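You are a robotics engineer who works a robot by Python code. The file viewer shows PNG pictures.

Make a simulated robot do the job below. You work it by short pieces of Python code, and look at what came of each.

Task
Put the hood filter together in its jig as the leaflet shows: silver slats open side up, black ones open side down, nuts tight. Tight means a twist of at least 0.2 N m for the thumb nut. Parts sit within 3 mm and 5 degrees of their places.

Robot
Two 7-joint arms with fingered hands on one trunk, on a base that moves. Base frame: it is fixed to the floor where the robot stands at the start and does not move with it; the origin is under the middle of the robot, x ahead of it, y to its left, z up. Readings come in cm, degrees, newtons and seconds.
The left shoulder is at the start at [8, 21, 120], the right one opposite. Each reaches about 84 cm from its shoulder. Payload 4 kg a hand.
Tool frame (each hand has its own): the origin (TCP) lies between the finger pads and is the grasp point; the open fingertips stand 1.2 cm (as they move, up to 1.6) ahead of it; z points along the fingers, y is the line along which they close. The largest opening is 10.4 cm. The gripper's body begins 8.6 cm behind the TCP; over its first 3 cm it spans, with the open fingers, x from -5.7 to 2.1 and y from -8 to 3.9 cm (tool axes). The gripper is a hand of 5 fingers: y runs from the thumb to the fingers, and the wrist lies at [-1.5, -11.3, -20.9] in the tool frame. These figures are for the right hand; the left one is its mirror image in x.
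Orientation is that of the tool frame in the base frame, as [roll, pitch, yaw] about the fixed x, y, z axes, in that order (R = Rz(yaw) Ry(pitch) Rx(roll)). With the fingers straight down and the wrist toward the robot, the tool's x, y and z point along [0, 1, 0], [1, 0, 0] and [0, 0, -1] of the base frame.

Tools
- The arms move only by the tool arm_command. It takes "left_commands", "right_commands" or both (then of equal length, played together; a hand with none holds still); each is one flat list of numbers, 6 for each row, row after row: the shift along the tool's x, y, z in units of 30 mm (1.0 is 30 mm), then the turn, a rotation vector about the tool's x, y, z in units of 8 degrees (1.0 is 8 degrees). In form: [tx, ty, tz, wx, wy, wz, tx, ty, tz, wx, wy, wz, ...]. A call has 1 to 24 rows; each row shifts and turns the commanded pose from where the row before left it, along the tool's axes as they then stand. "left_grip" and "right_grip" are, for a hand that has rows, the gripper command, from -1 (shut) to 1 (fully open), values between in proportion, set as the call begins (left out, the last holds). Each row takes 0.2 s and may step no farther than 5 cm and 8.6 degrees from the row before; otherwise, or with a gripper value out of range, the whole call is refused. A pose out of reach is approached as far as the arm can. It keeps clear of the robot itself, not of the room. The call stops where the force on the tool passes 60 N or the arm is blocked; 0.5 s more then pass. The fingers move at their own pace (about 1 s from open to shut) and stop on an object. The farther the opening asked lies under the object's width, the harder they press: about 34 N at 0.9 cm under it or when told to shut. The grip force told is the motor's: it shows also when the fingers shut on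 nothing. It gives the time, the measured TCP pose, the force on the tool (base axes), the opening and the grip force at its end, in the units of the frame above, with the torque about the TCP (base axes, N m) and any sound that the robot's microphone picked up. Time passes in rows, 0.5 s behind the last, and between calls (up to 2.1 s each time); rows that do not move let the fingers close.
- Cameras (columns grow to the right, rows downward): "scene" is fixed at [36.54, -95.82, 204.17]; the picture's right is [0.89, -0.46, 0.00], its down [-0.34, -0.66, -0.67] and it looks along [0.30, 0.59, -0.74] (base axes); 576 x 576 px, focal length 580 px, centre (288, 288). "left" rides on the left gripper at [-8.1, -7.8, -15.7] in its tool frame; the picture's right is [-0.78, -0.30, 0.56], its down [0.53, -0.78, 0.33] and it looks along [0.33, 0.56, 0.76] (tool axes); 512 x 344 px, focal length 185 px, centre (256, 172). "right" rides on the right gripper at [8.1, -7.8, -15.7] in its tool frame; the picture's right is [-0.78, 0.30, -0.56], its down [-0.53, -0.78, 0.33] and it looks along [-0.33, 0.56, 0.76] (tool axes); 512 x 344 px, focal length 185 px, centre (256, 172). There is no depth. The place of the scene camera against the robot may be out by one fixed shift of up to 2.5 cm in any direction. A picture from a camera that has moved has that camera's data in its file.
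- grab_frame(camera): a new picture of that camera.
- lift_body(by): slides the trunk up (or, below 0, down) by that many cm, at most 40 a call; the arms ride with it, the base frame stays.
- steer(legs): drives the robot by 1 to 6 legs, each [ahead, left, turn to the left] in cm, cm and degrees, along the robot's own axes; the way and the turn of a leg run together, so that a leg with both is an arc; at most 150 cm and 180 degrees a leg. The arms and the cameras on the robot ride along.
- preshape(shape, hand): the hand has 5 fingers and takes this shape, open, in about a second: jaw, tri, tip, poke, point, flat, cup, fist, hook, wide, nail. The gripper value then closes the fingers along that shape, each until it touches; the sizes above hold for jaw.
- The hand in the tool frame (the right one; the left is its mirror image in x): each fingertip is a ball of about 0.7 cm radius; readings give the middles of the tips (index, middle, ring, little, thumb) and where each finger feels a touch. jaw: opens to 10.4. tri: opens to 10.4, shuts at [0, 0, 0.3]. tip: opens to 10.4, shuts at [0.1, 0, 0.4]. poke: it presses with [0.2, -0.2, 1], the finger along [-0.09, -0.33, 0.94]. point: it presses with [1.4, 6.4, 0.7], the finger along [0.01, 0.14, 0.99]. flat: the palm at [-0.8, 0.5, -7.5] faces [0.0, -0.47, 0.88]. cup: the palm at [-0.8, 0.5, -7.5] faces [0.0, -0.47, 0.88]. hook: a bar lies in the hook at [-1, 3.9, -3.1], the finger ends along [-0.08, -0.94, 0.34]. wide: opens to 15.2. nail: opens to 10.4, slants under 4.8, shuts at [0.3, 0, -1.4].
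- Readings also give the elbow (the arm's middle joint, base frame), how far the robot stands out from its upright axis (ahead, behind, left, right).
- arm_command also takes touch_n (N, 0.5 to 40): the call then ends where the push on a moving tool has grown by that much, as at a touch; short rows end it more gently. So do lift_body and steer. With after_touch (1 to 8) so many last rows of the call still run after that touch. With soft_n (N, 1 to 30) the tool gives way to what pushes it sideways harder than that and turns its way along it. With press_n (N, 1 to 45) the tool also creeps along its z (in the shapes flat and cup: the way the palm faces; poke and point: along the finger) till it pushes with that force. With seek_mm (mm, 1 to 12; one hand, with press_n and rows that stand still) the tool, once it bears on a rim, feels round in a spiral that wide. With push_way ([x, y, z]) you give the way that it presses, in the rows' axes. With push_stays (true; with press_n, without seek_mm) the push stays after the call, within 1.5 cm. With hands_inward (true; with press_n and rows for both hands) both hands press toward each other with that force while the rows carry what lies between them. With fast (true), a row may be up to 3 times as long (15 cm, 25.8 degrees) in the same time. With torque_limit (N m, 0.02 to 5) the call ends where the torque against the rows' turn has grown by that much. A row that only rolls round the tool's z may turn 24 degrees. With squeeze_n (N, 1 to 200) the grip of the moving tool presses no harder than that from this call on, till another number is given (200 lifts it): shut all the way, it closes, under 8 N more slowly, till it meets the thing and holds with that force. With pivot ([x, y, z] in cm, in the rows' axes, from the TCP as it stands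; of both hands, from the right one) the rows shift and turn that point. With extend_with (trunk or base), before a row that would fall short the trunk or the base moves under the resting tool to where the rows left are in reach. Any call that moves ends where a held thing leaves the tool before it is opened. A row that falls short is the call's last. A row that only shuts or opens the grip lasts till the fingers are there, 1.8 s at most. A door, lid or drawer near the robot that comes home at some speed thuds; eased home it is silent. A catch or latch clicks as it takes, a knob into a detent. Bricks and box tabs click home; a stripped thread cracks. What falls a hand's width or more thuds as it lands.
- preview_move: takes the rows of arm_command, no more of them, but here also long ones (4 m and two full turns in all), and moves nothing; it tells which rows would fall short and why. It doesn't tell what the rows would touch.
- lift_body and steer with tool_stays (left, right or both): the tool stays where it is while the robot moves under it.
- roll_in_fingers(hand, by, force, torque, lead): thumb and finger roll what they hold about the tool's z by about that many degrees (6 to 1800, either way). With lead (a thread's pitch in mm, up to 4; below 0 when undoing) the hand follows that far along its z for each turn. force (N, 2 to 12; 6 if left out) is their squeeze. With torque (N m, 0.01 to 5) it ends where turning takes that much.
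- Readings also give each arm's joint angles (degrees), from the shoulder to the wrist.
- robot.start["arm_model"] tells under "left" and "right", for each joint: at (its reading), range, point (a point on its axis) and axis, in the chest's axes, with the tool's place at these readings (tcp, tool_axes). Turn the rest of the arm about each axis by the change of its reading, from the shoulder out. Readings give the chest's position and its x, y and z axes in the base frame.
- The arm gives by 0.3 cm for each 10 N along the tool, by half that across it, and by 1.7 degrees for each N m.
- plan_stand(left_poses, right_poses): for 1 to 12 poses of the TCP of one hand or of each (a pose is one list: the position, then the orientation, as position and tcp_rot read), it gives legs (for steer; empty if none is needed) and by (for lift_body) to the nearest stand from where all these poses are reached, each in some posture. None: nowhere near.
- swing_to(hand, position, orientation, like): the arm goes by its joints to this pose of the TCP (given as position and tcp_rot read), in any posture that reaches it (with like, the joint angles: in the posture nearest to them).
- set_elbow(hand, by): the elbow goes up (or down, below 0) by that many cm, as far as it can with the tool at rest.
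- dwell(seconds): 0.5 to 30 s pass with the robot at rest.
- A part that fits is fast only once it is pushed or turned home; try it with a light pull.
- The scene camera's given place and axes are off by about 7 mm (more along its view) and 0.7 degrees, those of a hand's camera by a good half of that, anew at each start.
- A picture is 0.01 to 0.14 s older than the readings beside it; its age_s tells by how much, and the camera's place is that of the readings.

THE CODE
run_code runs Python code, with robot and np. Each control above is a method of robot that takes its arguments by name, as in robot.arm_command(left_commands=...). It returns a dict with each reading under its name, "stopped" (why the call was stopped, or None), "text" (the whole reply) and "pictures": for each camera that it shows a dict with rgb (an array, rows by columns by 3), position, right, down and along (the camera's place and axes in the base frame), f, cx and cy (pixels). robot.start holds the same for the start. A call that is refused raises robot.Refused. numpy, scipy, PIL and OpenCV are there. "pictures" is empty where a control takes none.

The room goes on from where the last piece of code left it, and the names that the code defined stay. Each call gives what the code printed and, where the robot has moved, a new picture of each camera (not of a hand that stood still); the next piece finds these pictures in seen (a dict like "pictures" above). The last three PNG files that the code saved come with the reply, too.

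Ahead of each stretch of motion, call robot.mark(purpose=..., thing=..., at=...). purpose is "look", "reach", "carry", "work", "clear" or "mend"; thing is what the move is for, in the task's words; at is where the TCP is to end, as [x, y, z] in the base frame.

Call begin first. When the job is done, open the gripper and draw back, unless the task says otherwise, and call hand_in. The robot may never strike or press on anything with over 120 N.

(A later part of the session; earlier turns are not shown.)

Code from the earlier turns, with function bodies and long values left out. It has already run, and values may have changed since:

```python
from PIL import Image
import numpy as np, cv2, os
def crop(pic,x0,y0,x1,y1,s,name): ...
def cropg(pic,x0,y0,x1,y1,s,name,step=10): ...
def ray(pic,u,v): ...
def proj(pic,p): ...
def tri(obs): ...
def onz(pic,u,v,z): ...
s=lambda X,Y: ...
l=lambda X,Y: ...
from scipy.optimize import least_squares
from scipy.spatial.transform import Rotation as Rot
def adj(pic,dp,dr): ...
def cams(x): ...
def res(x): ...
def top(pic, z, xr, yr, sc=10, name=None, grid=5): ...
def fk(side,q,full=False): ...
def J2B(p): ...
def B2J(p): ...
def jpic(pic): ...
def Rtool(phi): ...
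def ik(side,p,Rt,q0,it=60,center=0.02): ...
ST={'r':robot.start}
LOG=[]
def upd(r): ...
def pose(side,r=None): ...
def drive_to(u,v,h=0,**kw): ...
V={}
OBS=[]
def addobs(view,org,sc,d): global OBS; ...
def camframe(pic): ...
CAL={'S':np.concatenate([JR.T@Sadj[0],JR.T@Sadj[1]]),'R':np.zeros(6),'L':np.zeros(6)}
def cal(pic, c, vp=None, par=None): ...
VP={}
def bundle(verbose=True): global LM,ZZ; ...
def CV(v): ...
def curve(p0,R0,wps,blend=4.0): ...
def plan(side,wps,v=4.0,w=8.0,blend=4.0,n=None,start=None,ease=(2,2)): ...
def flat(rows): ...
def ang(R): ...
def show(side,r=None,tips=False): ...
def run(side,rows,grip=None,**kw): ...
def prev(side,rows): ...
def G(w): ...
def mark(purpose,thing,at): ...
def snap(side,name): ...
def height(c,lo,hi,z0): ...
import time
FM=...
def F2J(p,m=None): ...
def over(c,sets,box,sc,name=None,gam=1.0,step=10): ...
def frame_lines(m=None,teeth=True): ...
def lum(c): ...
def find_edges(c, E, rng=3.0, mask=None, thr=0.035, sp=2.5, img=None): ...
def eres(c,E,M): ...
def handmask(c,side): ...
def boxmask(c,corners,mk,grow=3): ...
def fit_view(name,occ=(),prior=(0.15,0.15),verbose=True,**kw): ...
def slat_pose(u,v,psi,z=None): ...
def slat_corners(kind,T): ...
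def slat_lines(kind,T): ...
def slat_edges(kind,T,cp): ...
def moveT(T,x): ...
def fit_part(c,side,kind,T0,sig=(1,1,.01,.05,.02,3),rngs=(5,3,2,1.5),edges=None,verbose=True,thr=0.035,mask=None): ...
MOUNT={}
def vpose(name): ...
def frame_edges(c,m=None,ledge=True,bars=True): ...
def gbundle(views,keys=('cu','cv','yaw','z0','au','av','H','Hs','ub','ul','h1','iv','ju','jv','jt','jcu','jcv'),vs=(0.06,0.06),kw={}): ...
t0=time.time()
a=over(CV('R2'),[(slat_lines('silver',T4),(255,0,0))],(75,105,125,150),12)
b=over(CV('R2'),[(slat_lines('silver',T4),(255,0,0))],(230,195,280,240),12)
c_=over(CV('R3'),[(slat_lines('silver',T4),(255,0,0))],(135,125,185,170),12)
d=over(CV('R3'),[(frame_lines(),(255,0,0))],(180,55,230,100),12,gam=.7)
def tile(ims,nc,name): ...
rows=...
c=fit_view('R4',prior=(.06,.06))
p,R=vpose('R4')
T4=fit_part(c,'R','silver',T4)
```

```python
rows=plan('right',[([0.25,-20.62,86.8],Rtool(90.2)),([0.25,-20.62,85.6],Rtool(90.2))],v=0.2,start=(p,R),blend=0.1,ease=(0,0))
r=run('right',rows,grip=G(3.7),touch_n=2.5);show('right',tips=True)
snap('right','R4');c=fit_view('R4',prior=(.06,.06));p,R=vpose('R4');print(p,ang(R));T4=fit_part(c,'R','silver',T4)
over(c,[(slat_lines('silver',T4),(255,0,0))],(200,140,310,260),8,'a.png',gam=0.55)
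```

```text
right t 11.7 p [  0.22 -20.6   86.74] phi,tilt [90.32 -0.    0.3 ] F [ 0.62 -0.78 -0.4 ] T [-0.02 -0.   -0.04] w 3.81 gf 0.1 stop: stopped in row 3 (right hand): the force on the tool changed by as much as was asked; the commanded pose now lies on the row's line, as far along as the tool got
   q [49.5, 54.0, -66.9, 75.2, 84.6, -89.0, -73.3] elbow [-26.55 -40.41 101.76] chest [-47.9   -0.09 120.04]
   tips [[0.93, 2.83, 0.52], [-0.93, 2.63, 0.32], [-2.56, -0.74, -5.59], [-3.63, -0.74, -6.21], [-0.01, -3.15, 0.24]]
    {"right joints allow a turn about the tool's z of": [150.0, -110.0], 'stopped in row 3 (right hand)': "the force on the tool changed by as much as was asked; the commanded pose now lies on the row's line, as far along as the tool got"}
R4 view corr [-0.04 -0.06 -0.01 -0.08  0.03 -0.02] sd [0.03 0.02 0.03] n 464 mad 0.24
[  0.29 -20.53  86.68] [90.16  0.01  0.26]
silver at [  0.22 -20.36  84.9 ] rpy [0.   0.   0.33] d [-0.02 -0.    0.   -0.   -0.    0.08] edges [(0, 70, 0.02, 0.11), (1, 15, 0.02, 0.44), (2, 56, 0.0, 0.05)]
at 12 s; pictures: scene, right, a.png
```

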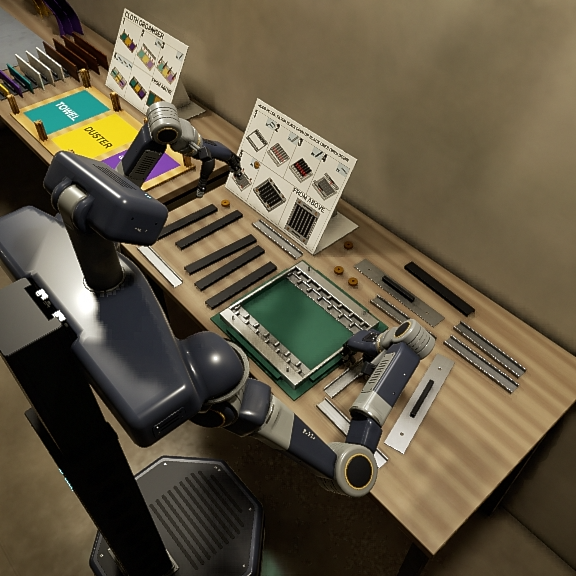

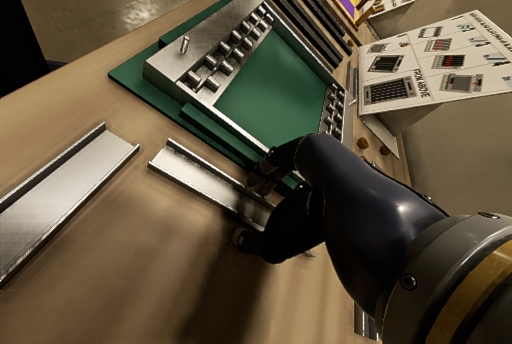

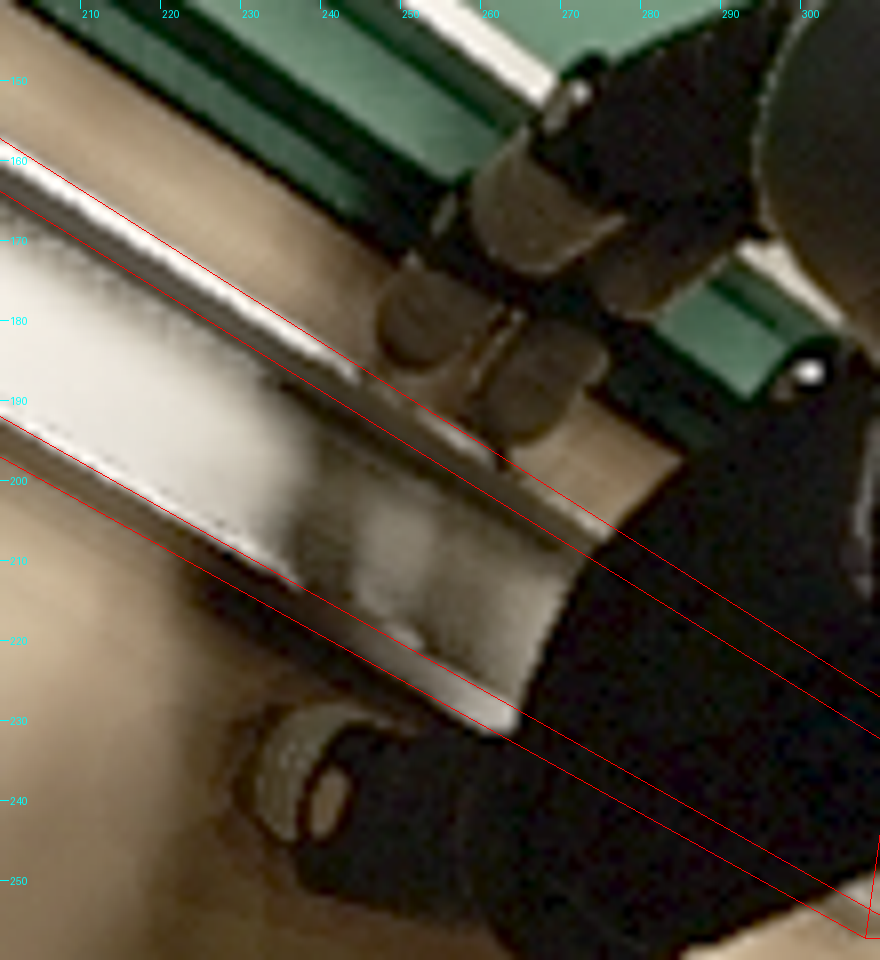

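```python
rows=plan('right',[([0.25,-20.68,86.68],Rtool(90.2))],v=0.2,start=(p,R),n=3,ease=(0,0))
r=run('right',rows,grip=G(3.7));show('right',tips=True)
snap('right','R4');c=fit_view('R4',prior=(.06,.06));p,R=vpose('R4');print(p,ang(R));T4=fit_part(c,'R','silver',T4)
over(c,[(slat_lines('silver',T4),(255,0,0))],(200,140,310,260),8,'a.png',gam=0.55)
```

```text
right t 12.5 p [  0.13 -20.69  86.7 ] phi,tilt [90.32 -0.    0.3 ] F [-0.09  0.44  0.2 ] T [ 0.   -0.02  0.01] w 3.61 gf 0.1 stop: None
   q [49.8, 53.9, -66.9, 75.3, 84.6, -89.1, -73.5] elbow [-26.75 -40.62 102.12] chest [-47.94  -0.06 120.05]
   tips [[0.78, 2.64, 0.42], [-0.93, 2.63, 0.32], [-2.56, -0.74, -5.59], [-3.63, -0.74, -6.21], [-0.02, -2.68, 0.32]]
    {"right joints allow a turn about the tool's z of": [150.0, -110.0]}
R4 view corr [-0.05 -0.11  0.03 -0.05 -0.01  0.01] sd [0.03 0.02 0.03] n 467 mad 0.23
[  0.17 -20.64  86.65] [90.15  0.03  0.28]
silver at [  0.22 -20.36  84.9 ] rpy [0.  0.  0.3] d [-0.   -0.01 -0.   -0.   -0.   -0.02] edges [(0, 68, 0.0, 0.22), (1, 16, 0.03, 0.39), (2, 54, -0.0, 0.05)]
at 13 s; pictures: scene, a.png
```

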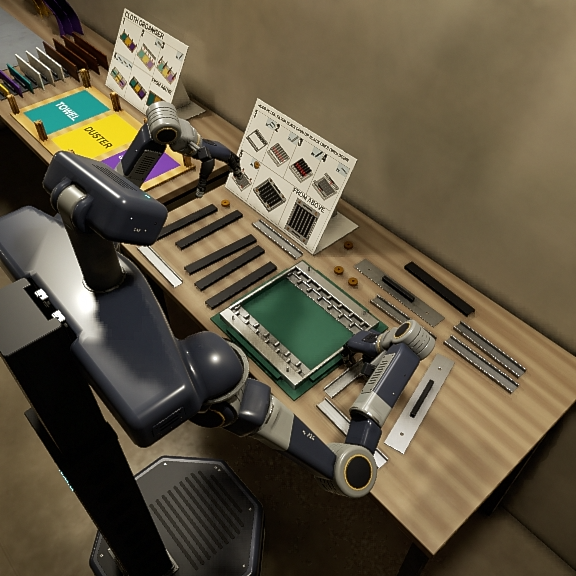

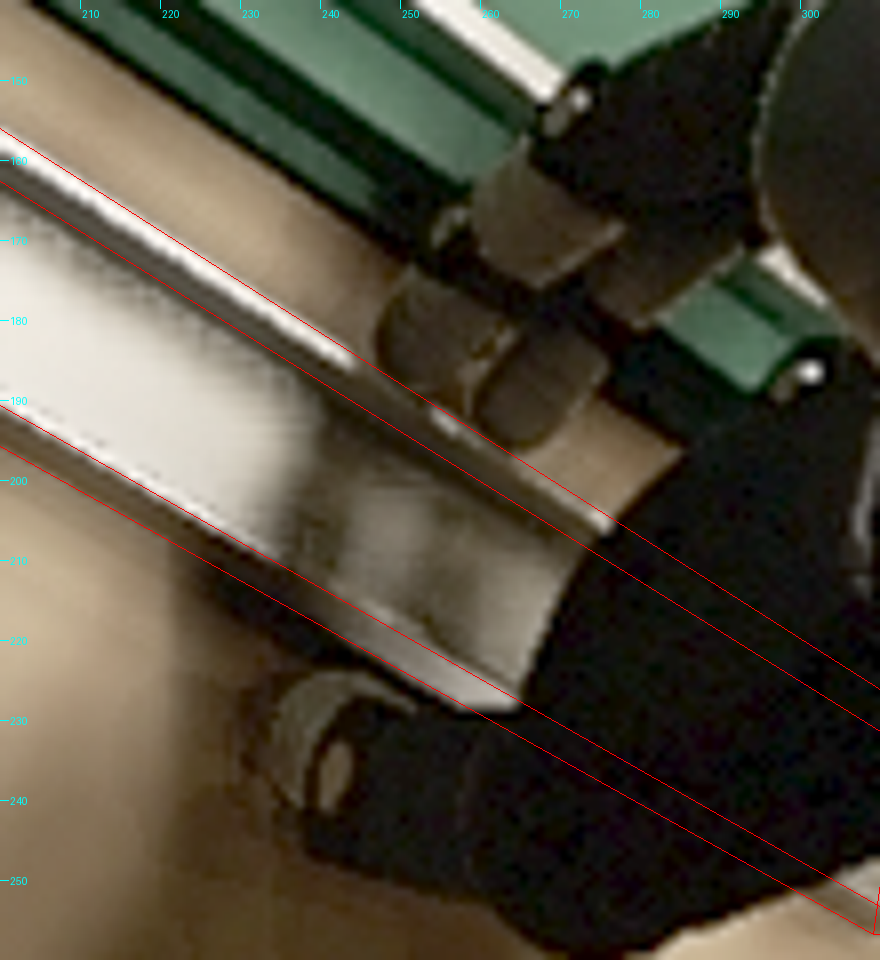

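```python
rows=plan('right',[([0.2,-20.72,85.7],Rtool(90.2))],v=0.2,start=(p,R),ease=(0,0))
r=run('right',rows,touch_n=2.5);show('right',tips=True)
snap('right','R4');c=fit_view('R4',prior=(.06,.06));p,R=vpose('R4');print(p,ang(R));T4=fit_part(c,'R','silver',T4)
```

```text
right t 13.9 p [  0.08 -20.59  86.29] phi,tilt [90.22 -0.1  -0.5 ] F [ 0.12  0.07 -0.8 ] T [-0.01 -0.01  0.01] w 3.49 gf 0.1 stop: stopped in row 4 (right hand): the force on the tool changed by as much as was asked; the commanded pose now lies on the row's line, as far along as the tool got
   q [50.3, 53.1, -67.1, 75.7, 83.9, -88.5, -74.1] elbow [-27.08 -40.39 101.44] chest [-47.94  -0.06 120.05]
   tips [[0.78, 2.64, 0.42], [-0.93, 2.63, 0.32], [-2.56, -0.74, -5.59], [-3.63, -0.74, -6.21], [-0.02, -2.68, 0.32]]
    {"right joints allow a turn about the tool's z of": [150.0, -110.0], 'stopped in row 4 (right hand)': "the force on the tool changed by as much as was asked; the commanded pose now lies on the row's line, as far along as the tool got"}
R4 view corr [-0.   -0.01 -0.07 -0.1   0.01  0.01] sd [0.03 0.02 0.03] n 454 mad 0.23
[  0.16 -20.71  86.26] [90.12 -0.01 -0.34]
silver at [  0.2  -20.44  84.9 ] rpy [0.   0.   0.28] d [-0.03 -0.08  0.    0.    0.   -0.03] edges [(0, 70, 0.03, 0.19), (1, 16, -0.0, 0.46), (2, 55, 0.01, 0.05), (3, 1, -1.32, 0.0)]
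at 14 s; pictures: scene, right
```

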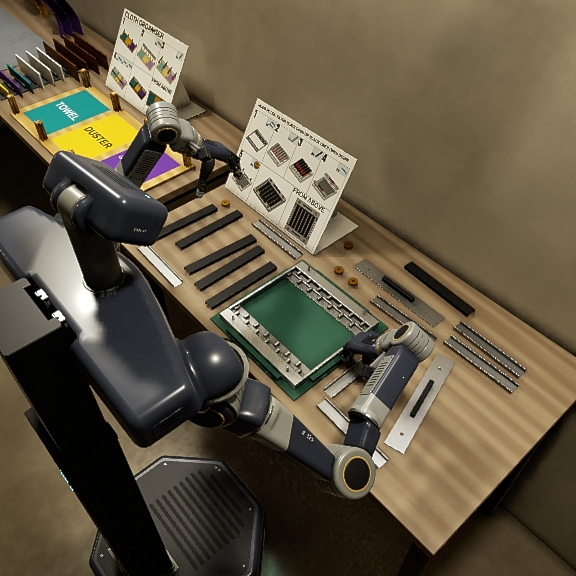

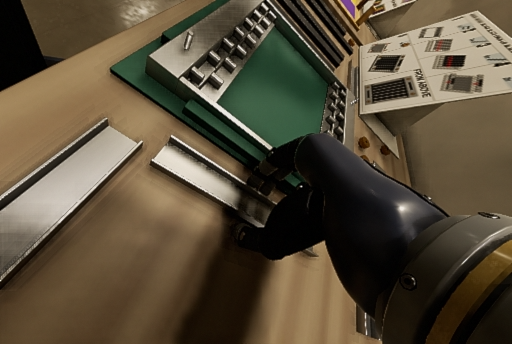

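```python
rows=plan('right',[([0.2,-21.0,86.2],Rtool(90.2)),([0.2,-21.05,85.65],Rtool(90.2))],v=0.17,start=(p,R),blend=0.1,ease=(0,0))
r=run('right',rows,touch_n=2.5);show('right',tips=True)
snap('right','R4');c=fit_view('R4',prior=(.06,.06));p,R=vpose('R4');print(p,ang(R));T4=fit_part(c,'R','silver',T4)
over(c,[(slat_lines('silver',T4),(255,0,0))],(200,140,310,260),8,'a.png',gam=0.55)
```

```text
right t 15.1 p [  0.23 -21.09  86.16] phi,tilt [90.22  0.1  -0.1 ] F [0.18 0.68 0.2 ] T [ 0.01 -0.01 -0.02] w 3.6 gf 0.1 stop: stopped in row 4 (right hand): the force on the tool changed by as much as was asked; the commanded pose now lies on the row's line, as far along as the tool got
   q [50.2, 53.4, -66.9, 75.0, 84.0, -88.9, -74.5] elbow [-26.7  -40.43 101.31] chest [-47.96  -0.05 120.05]
   tips [[0.78, 2.51, 0.44], [-0.93, 2.63, 0.32], [-2.56, -0.74, -5.59], [-3.63, -0.74, -6.21], [0.01, -2.66, 0.29]]
    {'right_touch': [None, [-1.32, 2.41, 1.18], None, None, None], "right joints allow a turn about the tool's z of": [150.0, -110.0], 'stopped in row 4 (right hand)': "the force on the tool changed by as much as was asked; the commanded pose now lies on the row's line, as far along as the tool got"}
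R4 view corr [ 0.04 -0.    0.03 -0.06  0.   -0.04] sd [0.03 0.02 0.03] n 447 mad 0.24
[  0.23 -20.99  86.21] [90.16  0.17 -0.15]
silver at [  0.23 -20.72  84.9 ] rpy [0.  0.  0.2] d [ 0.03 -0.28  0.   -0.   -0.   -0.07] edges [(0, 70, 0.01, 0.21), (1, 16, 0.01, 0.48), (2, 55, -0.01, 0.07), (3, 1, 0.86, 0.0)]
at 15 s; pictures: scene, a.png
```

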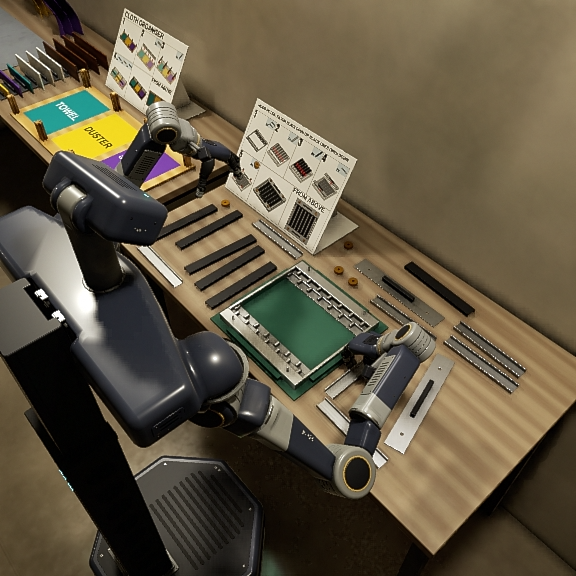

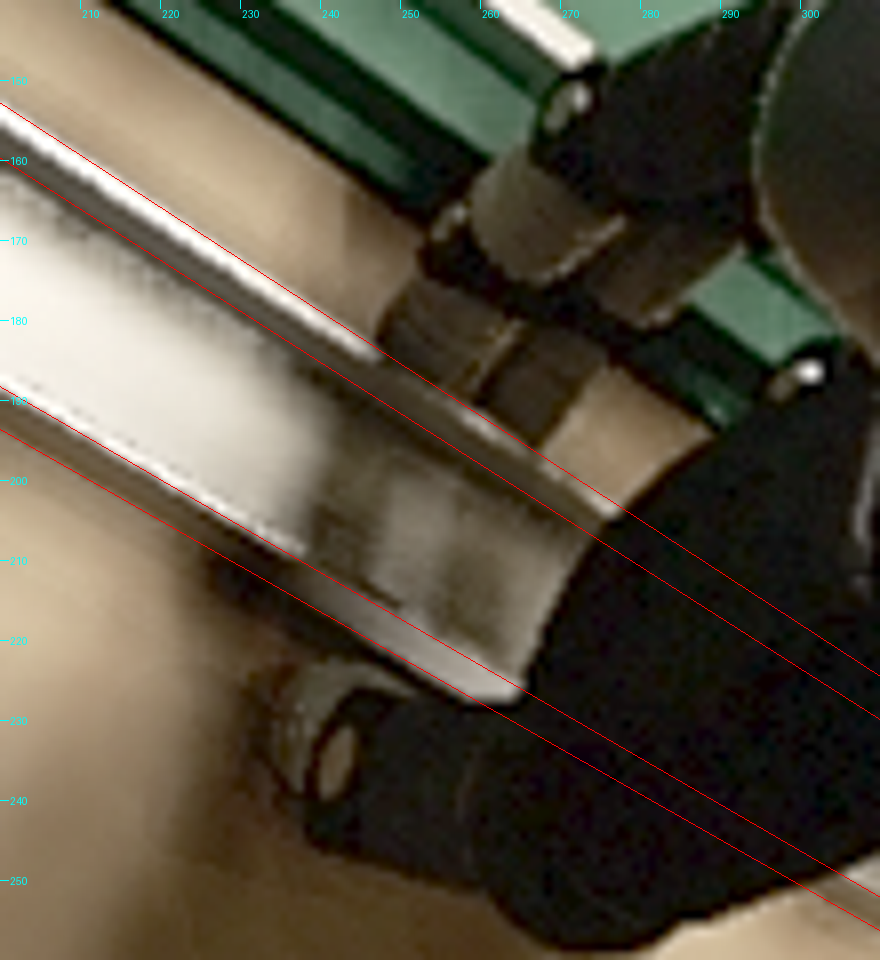

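```python
r=run('right',np.zeros((1,6)),grip=-1,squeeze_n=14);show('right',tips=True)
snap('right','R5');c=fit_view('R5',prior=(.06,.06));p,R=vpose('R5');print(p,ang(R));T4=fit_part(c,'R','silver',T4)
def rel(T,p,R): return R.T@(T[0]-p),R.T@T[1]
def ab(Tr,p,R): return p+R@Tr[0],R@Tr[1]
Tr=rel(T4,p,R);print(Tr[0],Rot.from_matrix(Tr[1]).as_euler('xyz',degrees=True))
over(c,[(slat_lines('silver',T4),(255,0,0))],(130,120,310,260),7,'a.png',gam=0.55)
```

```text
right t 16.1 p [  0.29 -21.13  86.21] phi,tilt [90.22  0.2  -0.1 ] F [0.22 0.46 0.8 ] T [-0.08 -0.04  0.04] w 2.19 gf 14.1 stop: None
   q [50.3, 53.4, -66.9, 75.1, 84.0, -89.0, -74.5] elbow [-26.7  -40.43 101.31] chest [-47.94  -0.06 120.05]
   tips [[0.98, 1.89, 0.42], [-0.81, 1.89, 0.35], [-2.46, -0.67, -5.67], [-3.6, -0.75, -6.33], [-0.12, -2.18, 0.38]]
    {'left_mean force': [0.13, -0.09, -0.09], 'right_mean force': [-0.16, 0.2, 2.05], 'right_touch': [[0.92, 1.43, 0.42], [-0.78, 1.41, 0.38], None, None, [0.14, -1.78, 0.54]], "right joints allow a turn about the tool's z of": [150.0, -110.0]}
R5 view corr [-0.02 -0.02 -0.06 -0.13  0.04 -0.  ] sd [0.03 0.02 0.03] n 450 mad 0.24
[  0.21 -21.08  86.24] [90.09  0.21 -0.17]
silver at [  0.18 -21.3   84.9 ] rpy [ 0.   -0.   -0.96] d [-0.05 -0.58  0.    0.   -0.   -1.16] edges [(0, 76, 0.03, 0.17), (1, 15, 0.04, 0.17), (2, 56, 0.01, 0.04), (3, 4, 0.49, 0.31)]
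[ 0.03 -0.22  1.33] [-179.79   -0.17 -178.94]
at 16 s; pictures: scene, right, a.png
```

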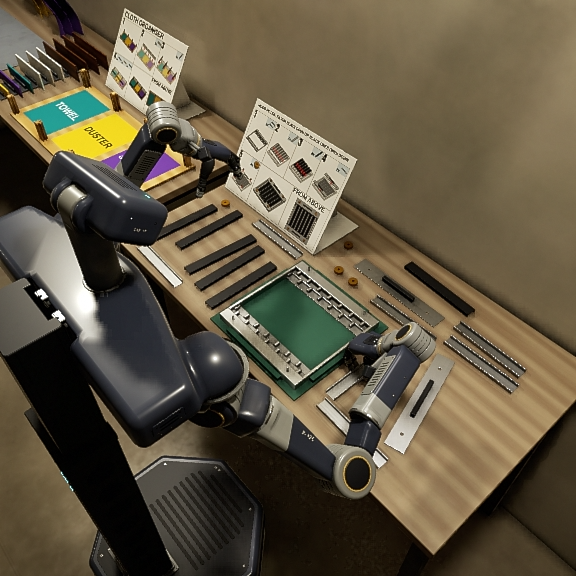

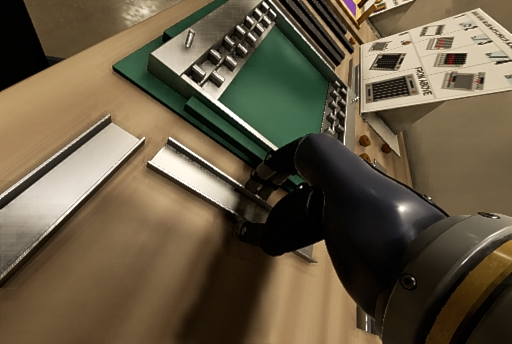

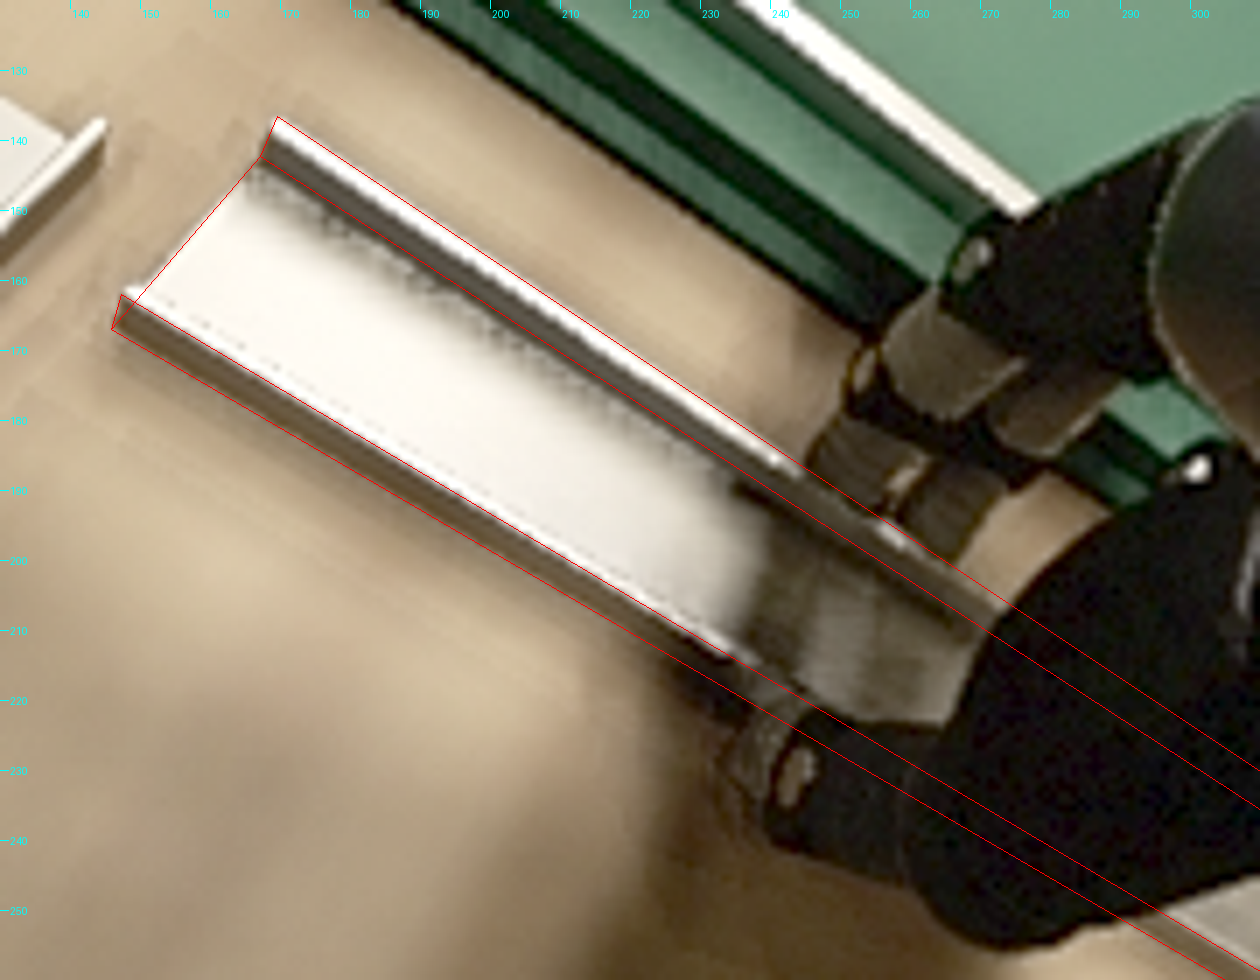

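```python
def darkmask(rgb,side):
    I=cv2.GaussianBlur(rgb.astype('f4').max(2),(0,0),0.7);poly=handmask({'rgb':rgb},side)
    m=((I<42)&(cv2.dilate(poly,np.ones((9,9),'u1'))>0)).astype('u1');core=cv2.erode(poly,np.ones((31,31),'u1'))
    return m|core
GM={}
poly=np.array([(232,228),(238,216),(248,221),(263,222),(267,211),(277,203),(262,200),(243,186),(250,170),(268,148),(300,133),(325,131),(365,153),(420,185),(450,210),(512,212),(512,344),(375,344),(345,300),(326,262),(322,243),(305,248),(275,259),(240,243)])
for k in 'RL':
    mk=np.zeros((344,512),'u1');cv2.fillPoly(mk,[(poly if k=='R' else poly*[-1,1]+[512,0]).astype('i4')],1);GM[k]=cv2.dilate(mk,np.ones((3,3),'u1'))
ZT=84.93
T4=fit_part(c,'R','silver',slat_pose(0.18,-21.3,-1),mask=GM['R'],sig=(1,1,.3,.1,.3,3));Tr=rel(T4,p,R)
a=over(c,[(slat_lines('silver',T4),(255,0,0))],(285,230,335,275),10,gam=0.7)
def Rx(a): return Rot.from_euler('x',a,degrees=True).as_matrix()
def Rz(a): return Rot.from_euler('z',a,degrees=True).as_matrix()
def slat_target(kind,vs,roll,h,inset=0.05,du=0):
    # roll>0: +v side high. The low bottom corner is h over the ledge, inset from its seated place
    zl=FM['h1'] if kind=='silver' else FM['h2'];sg=-np.sign(roll)
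    Rs=Rx(roll);low=np.array([du,vs+sg*(1.5-inset),zl+h]);c_=low-Rs@[0,sg*1.5,0]
    return F2J(c_),Rz(FM['yaw'])@Rs
def tool_for(Tt,Tr,Rnow=None):
    best=None
    for f in(0,180):
        R=Tt[1]@Rz(f)@Tr[1].T;p=Tt[0]-R@Tr[0]
        sc=Rot.from_matrix(R.T@Rnow).magnitude()
        if best is None or sc<best[0]:best=(sc,p,R)
    return best[1],best[2]
Tt=slat_target('silver',-12,-20,0.3);pt,Rt=tool_for(Tt,Tr,Rtool(90));print(pt,ang(Rt))
rows=plan('right',[(p+[0,0,5.0],R),(pt+[0,0,4.2],Rt),(pt+[0,0,1.6],Rt)],v=2.2,w=6,start=(p,R),blend=2.2)
print(len(rows),prev('right',rows))
mark('carry','silver slat',pt)
r=run('right',rows);show('right',tips=True)
snap('right','R6');p,R=vpose('R6');T=ab(Tr,p,R)
c=fit_view('R6',prior=(.06,.06),occ=[slat_corners('silver',T)]);p,R=vpose('R6');T=ab(Tr,p,R)
T2=fit_part(c,'R','silver',T,mask=GM['R'],sig=(.1,.1,.1,1,1,1),rngs=(3,2,1.5))
print('target',Tt[0],Rot.from_matrix(Tt[1]).as_euler('xyz',degrees=True))
a.save('b.png')
over(c,[(slat_lines('silver',T2),(255,0,0)),(frame_lines(),(0,0,255))],(110,90,360,290),5.5,'a.png',gam=0.8)
```

```text
silver at [  0.18 -21.32  84.95] rpy [-0.01 -0.07 -0.99] d [ 0.   -0.02  0.02 -0.01 -0.07  0.01] edges [(0, 82, -0.0, 0.17), (1, 15, 0.02, 0.18), (2, 58, -0.02, 0.06), (3, 8, 0.05, 0.3)]
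[ -0.45 -11.22  87.67] [91.07 20.19  0.3 ]
9 every row is in reach
right fingertips at the last pose, as now bent (base frame): [[84.5, -20.4, 88.3], [86.1, -20.0, 88.2], [87.9, -19.8, 94.9], [88.9, -19.4, 95.4], [86.4, -23.9, 89.7]]
right t 18.6 p [ -0.35 -10.92  89.34] phi,tilt [91.33 19.7   0.63] F [ 0.14 -0.66 -0.4 ] T [ 0.    0.   -0.02] w 2.21 gf 14.7 stop: None
   q [30.1, 63.0, -72.3, 82.1, 72.9, -90.1, -45.5] elbow [-18.51 -36.18 105.85] chest [-47.89  -0.03 120.03]
   tips [[0.98, 1.89, 0.42], [-0.92, 1.76, 0.33], [-2.47, -0.49, -6.46], [-3.7, -0.6, -7.01], [0.02, -2.11, 0.35]]
    {'right_touch': [[0.9, 1.41, 0.36], [-0.94, 1.4, 0.43], None, None, [-0.01, -1.62, 0.32]], "right joints allow a turn about the tool's z of": [110.0, -130.0]}
R6 view corr [ 0.06  0.12  0.   -0.05 -0.01 -0.02] sd [0.02 0.02 0.02] n 698 mad 0.17
silver at [ -0.5  -11.57  88.11] rpy [-19.93   0.    -0.13] d [-0.11  0.04 -0.   -0.3  -0.23 -0.25] edges [(0, 82, 0.0, 0.12), (1, 16, 0.09, 0.36), (2, 58, 0.06, 0.22), (3, 7, -0.08, 0.59)]
target [ -0.47 -11.89  86.54] [-20.     0.    -0.09]
at 19 s; pictures: scene, right, b.png, a.png
```

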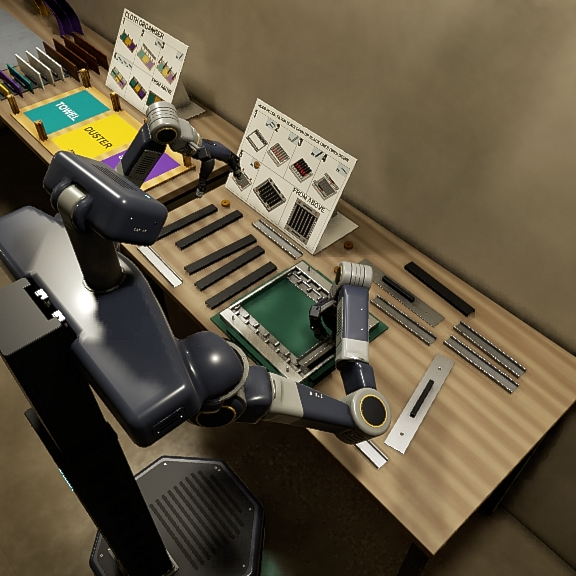

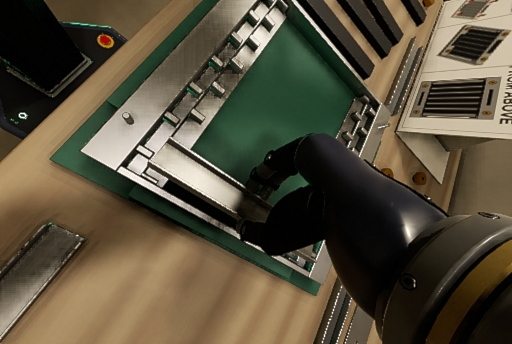

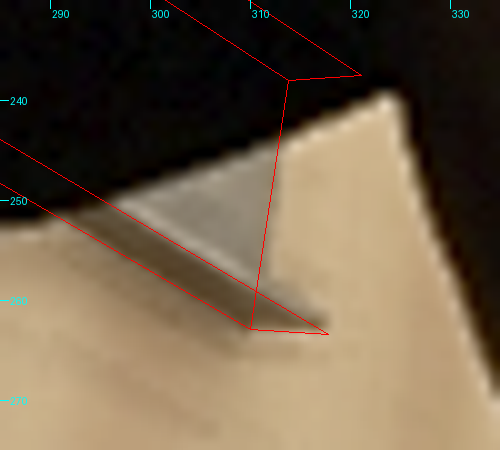

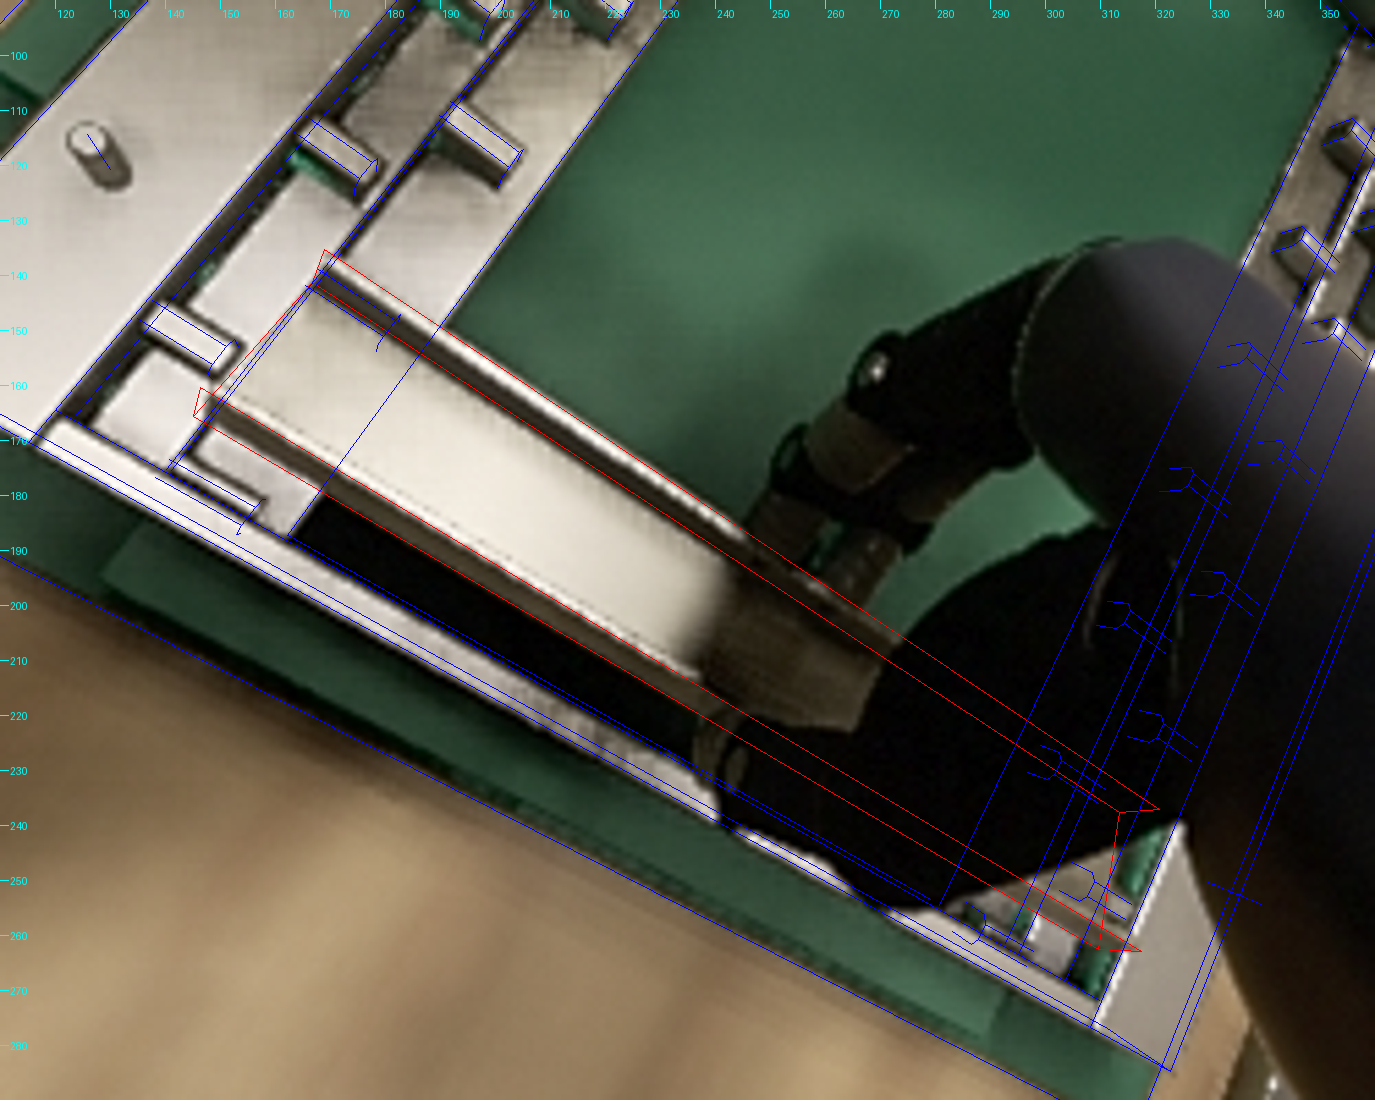

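```python
def hold_fit(name,side,kind,Tr,occ=(),sig=(.03,.08,.05,.7,.5,.7),**kw):
    k=name[0];p,R=vpose(name);T=ab(Tr,p,R)
    c=fit_view(name,prior=(.08,.08),occ=[slat_corners(kind,T)]+list(occ),**kw);p,R=vpose(name);T=ab(Tr,p,R)
    T2=fit_part(c,k,kind,T,mask=GM[k],sig=sig,rngs=(2.5,1.5,1.2))
    return c,p,R,T2
def err_to(T,Tt):
    R=T[1] if (T[1][:,0]@Tt[1][:,0])>0 else T[1]@Rz(180)
    return T[0]-Tt[0],np.degrees(Rot.from_matrix(R@Tt[1].T).as_rotvec())
c,p,R,T2=hold_fit('R6','right','silver',Tr);Tr2=rel(T2,p,R);print('err',err_to(T2,Tt))
pt,Rt=tool_for(Tt,Tr2,R)
rows=plan('right',[(pt+[0,0,1.0],Rt),(pt,Rt)],v=0.4,start=(p,R),blend=0.3,ease=(0,1))
r=run('right',rows,touch_n=2.5);show('right',tips=True)
snap('right','R7');c,p,R,T2=hold_fit('R7','right','silver',Tr2);print('err',err_to(T2,Tt))
over(c,[(slat_lines('silver',T2),(255,0,0)),(frame_lines(),(0,0,255))],(110,100,340,290),6,'a.png',gam=0.8)
```

```text
R6 view corr [ 0.06  0.14  0.01 -0.09 -0.01 -0.02] sd [0.02 0.02 0.02] n 699 mad 0.17
silver at [ -0.45 -11.57  88.14] rpy [-20.09   0.39  -0.1 ] d [-0.06  0.03  0.01 -0.43  0.12 -0.09] edges [(0, 82, -0.02, 0.12), (1, 17, 0.39, 0.37), (2, 58, 0.04, 0.23), (3, 6, -0.03, 0.32)]
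err (array([0.03, 0.32, 1.6 ]), array([-0.09,  0.39, -0.02]))
right t 20.2 p [ -0.38 -11.44  88.06] phi,tilt [91.19 20.3   0.21] F [ 0.46 -0.22 -0.7 ] T [-0.04  0.04  0.06] w 2.2 gf 13.5 stop: stopped in row 5 (right hand): the force on the tool changed by as much as was asked; the commanded pose now lies on the row's line, as far along as the tool got
   q [31.2, 62.2, -74.3, 82.2, 72.2, -88.4, -46.2] elbow [-19.02 -36.49 105.41] chest [-47.88  -0.05 120.08]
   tips [[0.98, 1.89, 0.42], [-0.92, 1.76, 0.33], [-2.47, -0.49, -6.46], [-3.7, -0.6, -7.01], [0.02, -2.11, 0.35]]
    {'right_touch': [[0.86, 1.34, 0.34], [-0.93, 1.42, 0.34], None, None, [-0.03, -1.57, 0.43]], "right joints allow a turn about the tool's z of": [120.0, -130.0], 'stopped in row 5 (right hand)': "the force on the tool changed by as much as was asked; the commanded pose now lies on the row's line, as far along as the tool got"}
R7 view corr [ 0.04  0.03 -0.13 -0.21 -0.03 -0.01] sd [0.02 0.02 0.02] n 692 mad 0.21
silver at [ -0.55 -12.07  86.95] rpy [-20.59   0.21  -0.12] d [-0.05 -0.03  0.02 -0.05  0.13  0.08] edges [(0, 83, 0.02, 0.11), (1, 17, 0.39, 0.3), (2, 53, 0.03, 0.25), (3, 6, 0.03, 0.48)]
err (array([-0.07, -0.18,  0.4 ]), array([-0.59,  0.21, -0.03]))
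at 20 s; pictures: scene, right, a.png
```

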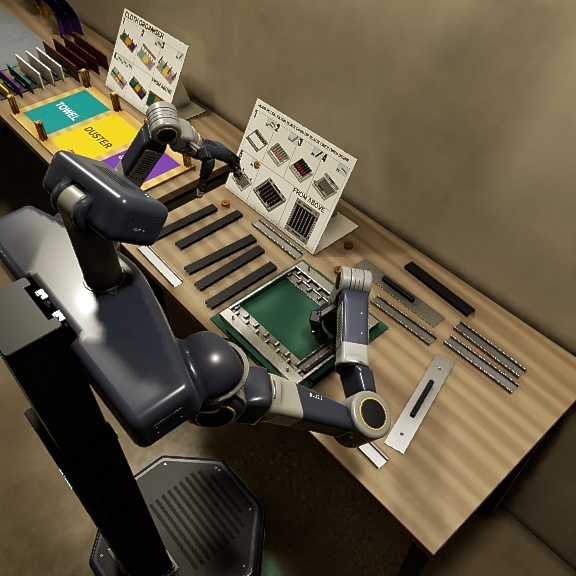

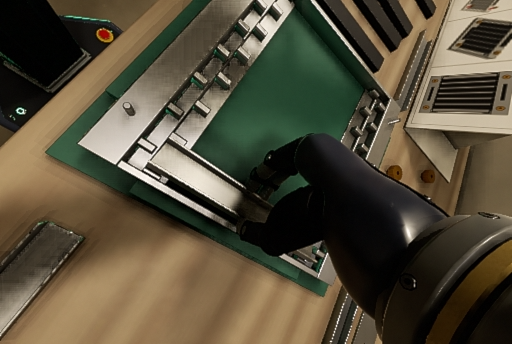

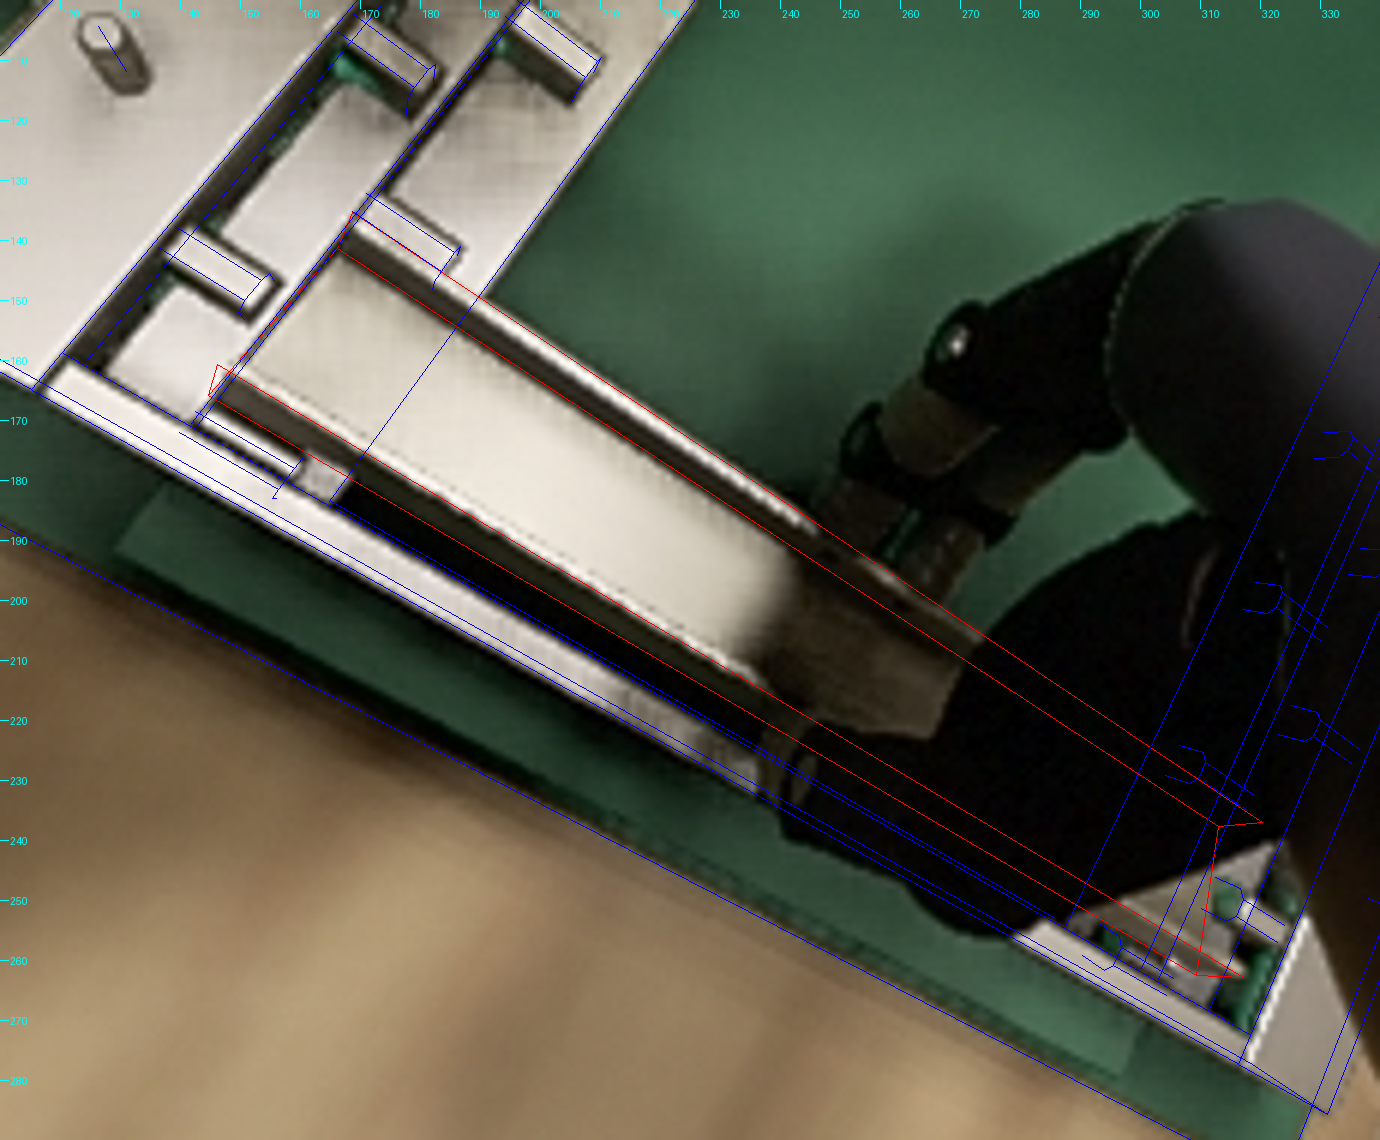

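```python
def shift(side,d,n=2,R=None,**kw):
    R=pose(side)[1] if R is None else R
    return run(side,np.tile(list(R.T@np.array(d,float)/3/n)+[0,0,0],(n,1)),**kw)
r=shift('right',[0.0,0.17,-0.3],n=2,touch_n=2.5);show('right')
snap('right','R7');c,p,R,T2=hold_fit('R7','right','silver',Tr,sig=(.01,.08,.05,.7,.5,.7));print('err',err_to(T2,Tt))
```

```text
right t 21.2 p [ -0.37 -11.44  88.07] phi,tilt [91.19 20.2   0.21] F [ 0.29 -0.49 -0.8 ] T [-0.04 -0.01 -0.01] w 2.2 gf 14.1 stop: stopped in row 2 (right hand): the force on the tool changed by as much as was asked; the commanded pose now lies on the row's line, as far along as the tool got
   q [31.2, 62.1, -74.2, 82.2, 72.1, -88.5, -46.3] elbow [-18.9  -36.86 105.39] chest [-47.88  -0.05 120.08]
    {'right_touch': [[0.83, 1.45, 0.36], [-0.89, 1.41, 0.42], None, None, [0.0, -1.65, 0.29]], "right joints allow a turn about the tool's z of": [120.0, -130.0], 'stopped in row 2 (right hand)': "the force on the tool changed by as much as was asked; the commanded pose now lies on the row's line, as far along as the tool got"}
R7 view corr [ 0.04  0.03 -0.13 -0.21 -0.03 -0.01] sd [0.02 0.02 0.02] n 698 mad 0.21
silver at [ -0.43 -12.07  86.91] rpy [-20.19   0.24  -0.19] d [-0.    0.01 -0.01 -0.12  0.33 -0.09] edges [(0, 82, 0.0, 0.1), (1, 17, 0.11, 0.28), (2, 58, 0.04, 0.33), (3, 7, -0.16, 0.18)]
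err (array([ 0.04, -0.18,  0.36]), array([-0.19,  0.24, -0.11]))
at 21 s; pictures: scene
```

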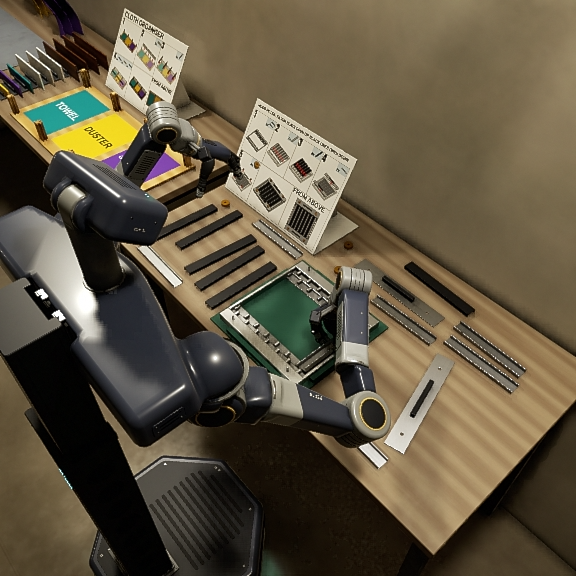

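```python
snap('scene','S3');snap('left','L2')
a=over(CV('S3'),[(slat_lines('silver',T2),(255,0,0))],(285,290,385,390),7,gam=0.6)
b=over(CV('R7'),[],(205,185,305,285),7,gam=0.5)
tile([a,b],2,'a.png')
print(r['text'][-900:])
for t in ST['r']['right_fingertips']:print(p+R@t)
```

```text
0.8]
right_wrist_torque: [-0.04, -0.02, -0.01]
right_grip_width: 2.2
right_gripper_force: 14.1
right_shape: tri
right_fingertips: [[0.98, 1.89, 0.42], [-0.92, 1.76, 0.33], [-2.47, -0.49, -6.46], [-3.7, -0.6, -7.01], [0.02, -2.11, 0.35]]
right_touch: [[0.83, 1.45, 0.36], [-0.89, 1.41, 0.42], -, -, [0.0, -1.65, 0.29]]
right_joint angles: [31.2, 62.1, -74.2, 82.2, 72.1, -88.5, -46.3]
right_elbow: [74.48, -51.31, 105.39]
right joints allow a turn about the tool's z of: [120.0, -130.0]
trunk travel left (down, up): [-57.5, 26.5]
robot x, y, heading: [36.83, -22.99, 14.0]
stands out: [54.6, 27.0, 52.3, 43.9]
chest position: [37.12, -23.04, 120.08]
chest axes: [[0.9693, 0.246, -0.0029], [-0.246, 0.9693, -0.0005], [0.0027, 0.0012, 1.0]]
stopped in row 2 (right hand): the force on the tool changed by as much as was asked; the commanded pose now lies on the row's line, as far along as the tool got
[-1.42 -9.81 87.01]
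[ 0.48 -9.86 87.13]
[ 2.05 -9.59 94.27]
[ 3.28 -9.48 94.82]
[ -0.39 -13.52  88.46]
at 21 s; pictures: a.png
```

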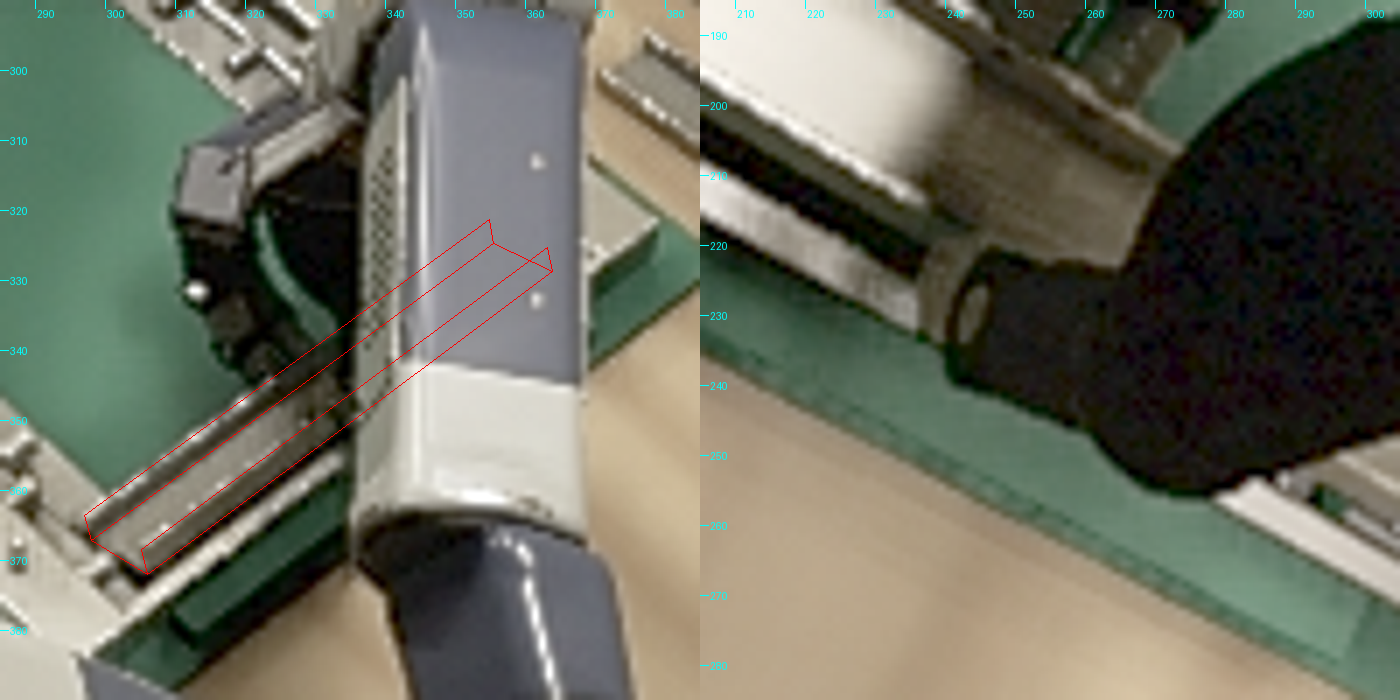

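```python
def nudge(side,d,n=1,still=2,R=None,**kw):
    R=pose(side)[1] if R is None else R
    return run(side,np.vstack([np.tile(list(R.T@np.array(d,float)/3/n)+[0,0,0],(n,1)),np.zeros((still,6))]),**kw)
r=nudge('right',[0.0,0.16,-0.15]);show('right')
snap('right','R7');c,p,R,T2=hold_fit('R7','right','silver',Tr,sig=(.01,.08,.05,.7,.5,.7));print('err',err_to(T2,Tt))
```

```text
right t 22.1 p [ -0.49 -11.27  88.05] phi,tilt [91.09 20.3   0.21] F [ 0.3  -1.63  3.3 ] T [-0.12  0.    0.03] w 2.2 gf 13.8 stop: None
   q [30.9, 62.1, -74.3, 82.2, 71.9, -88.4, -46.0] elbow [-18.98 -36.5  105.73] chest [-47.87   0.   120.1 ]
    {'left_mean force': [-0.41, 0.01, -0.15], 'right_mean force': [0.93, -1.36, 3.89], 'right_touch': [[0.94, 1.38, 0.4], [-0.93, 1.3, 0.37], None, None, [0.09, -1.78, 0.59]], "right joints allow a turn about the tool's z of": [120.0, -130.0]}
R7 view corr [ 0.08 -0.01 -0.13 -0.19 -0.03 -0.04] sd [0.02 0.02 0.02] n 702 mad 0.21
silver at [ -0.5  -11.95  86.88] rpy [-20.29   0.02  -0.51] d [-0.   -0.   -0.01 -0.09  0.35 -0.44] edges [(0, 81, 0.01, 0.1), (1, 15, 0.15, 0.49), (2, 59, 0.06, 0.28), (3, 6, -0.18, 0.33)]
err (array([-0.02, -0.06,  0.34]), array([-0.29,  0.03, -0.42]))
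at 22 s; pictures: scene
```

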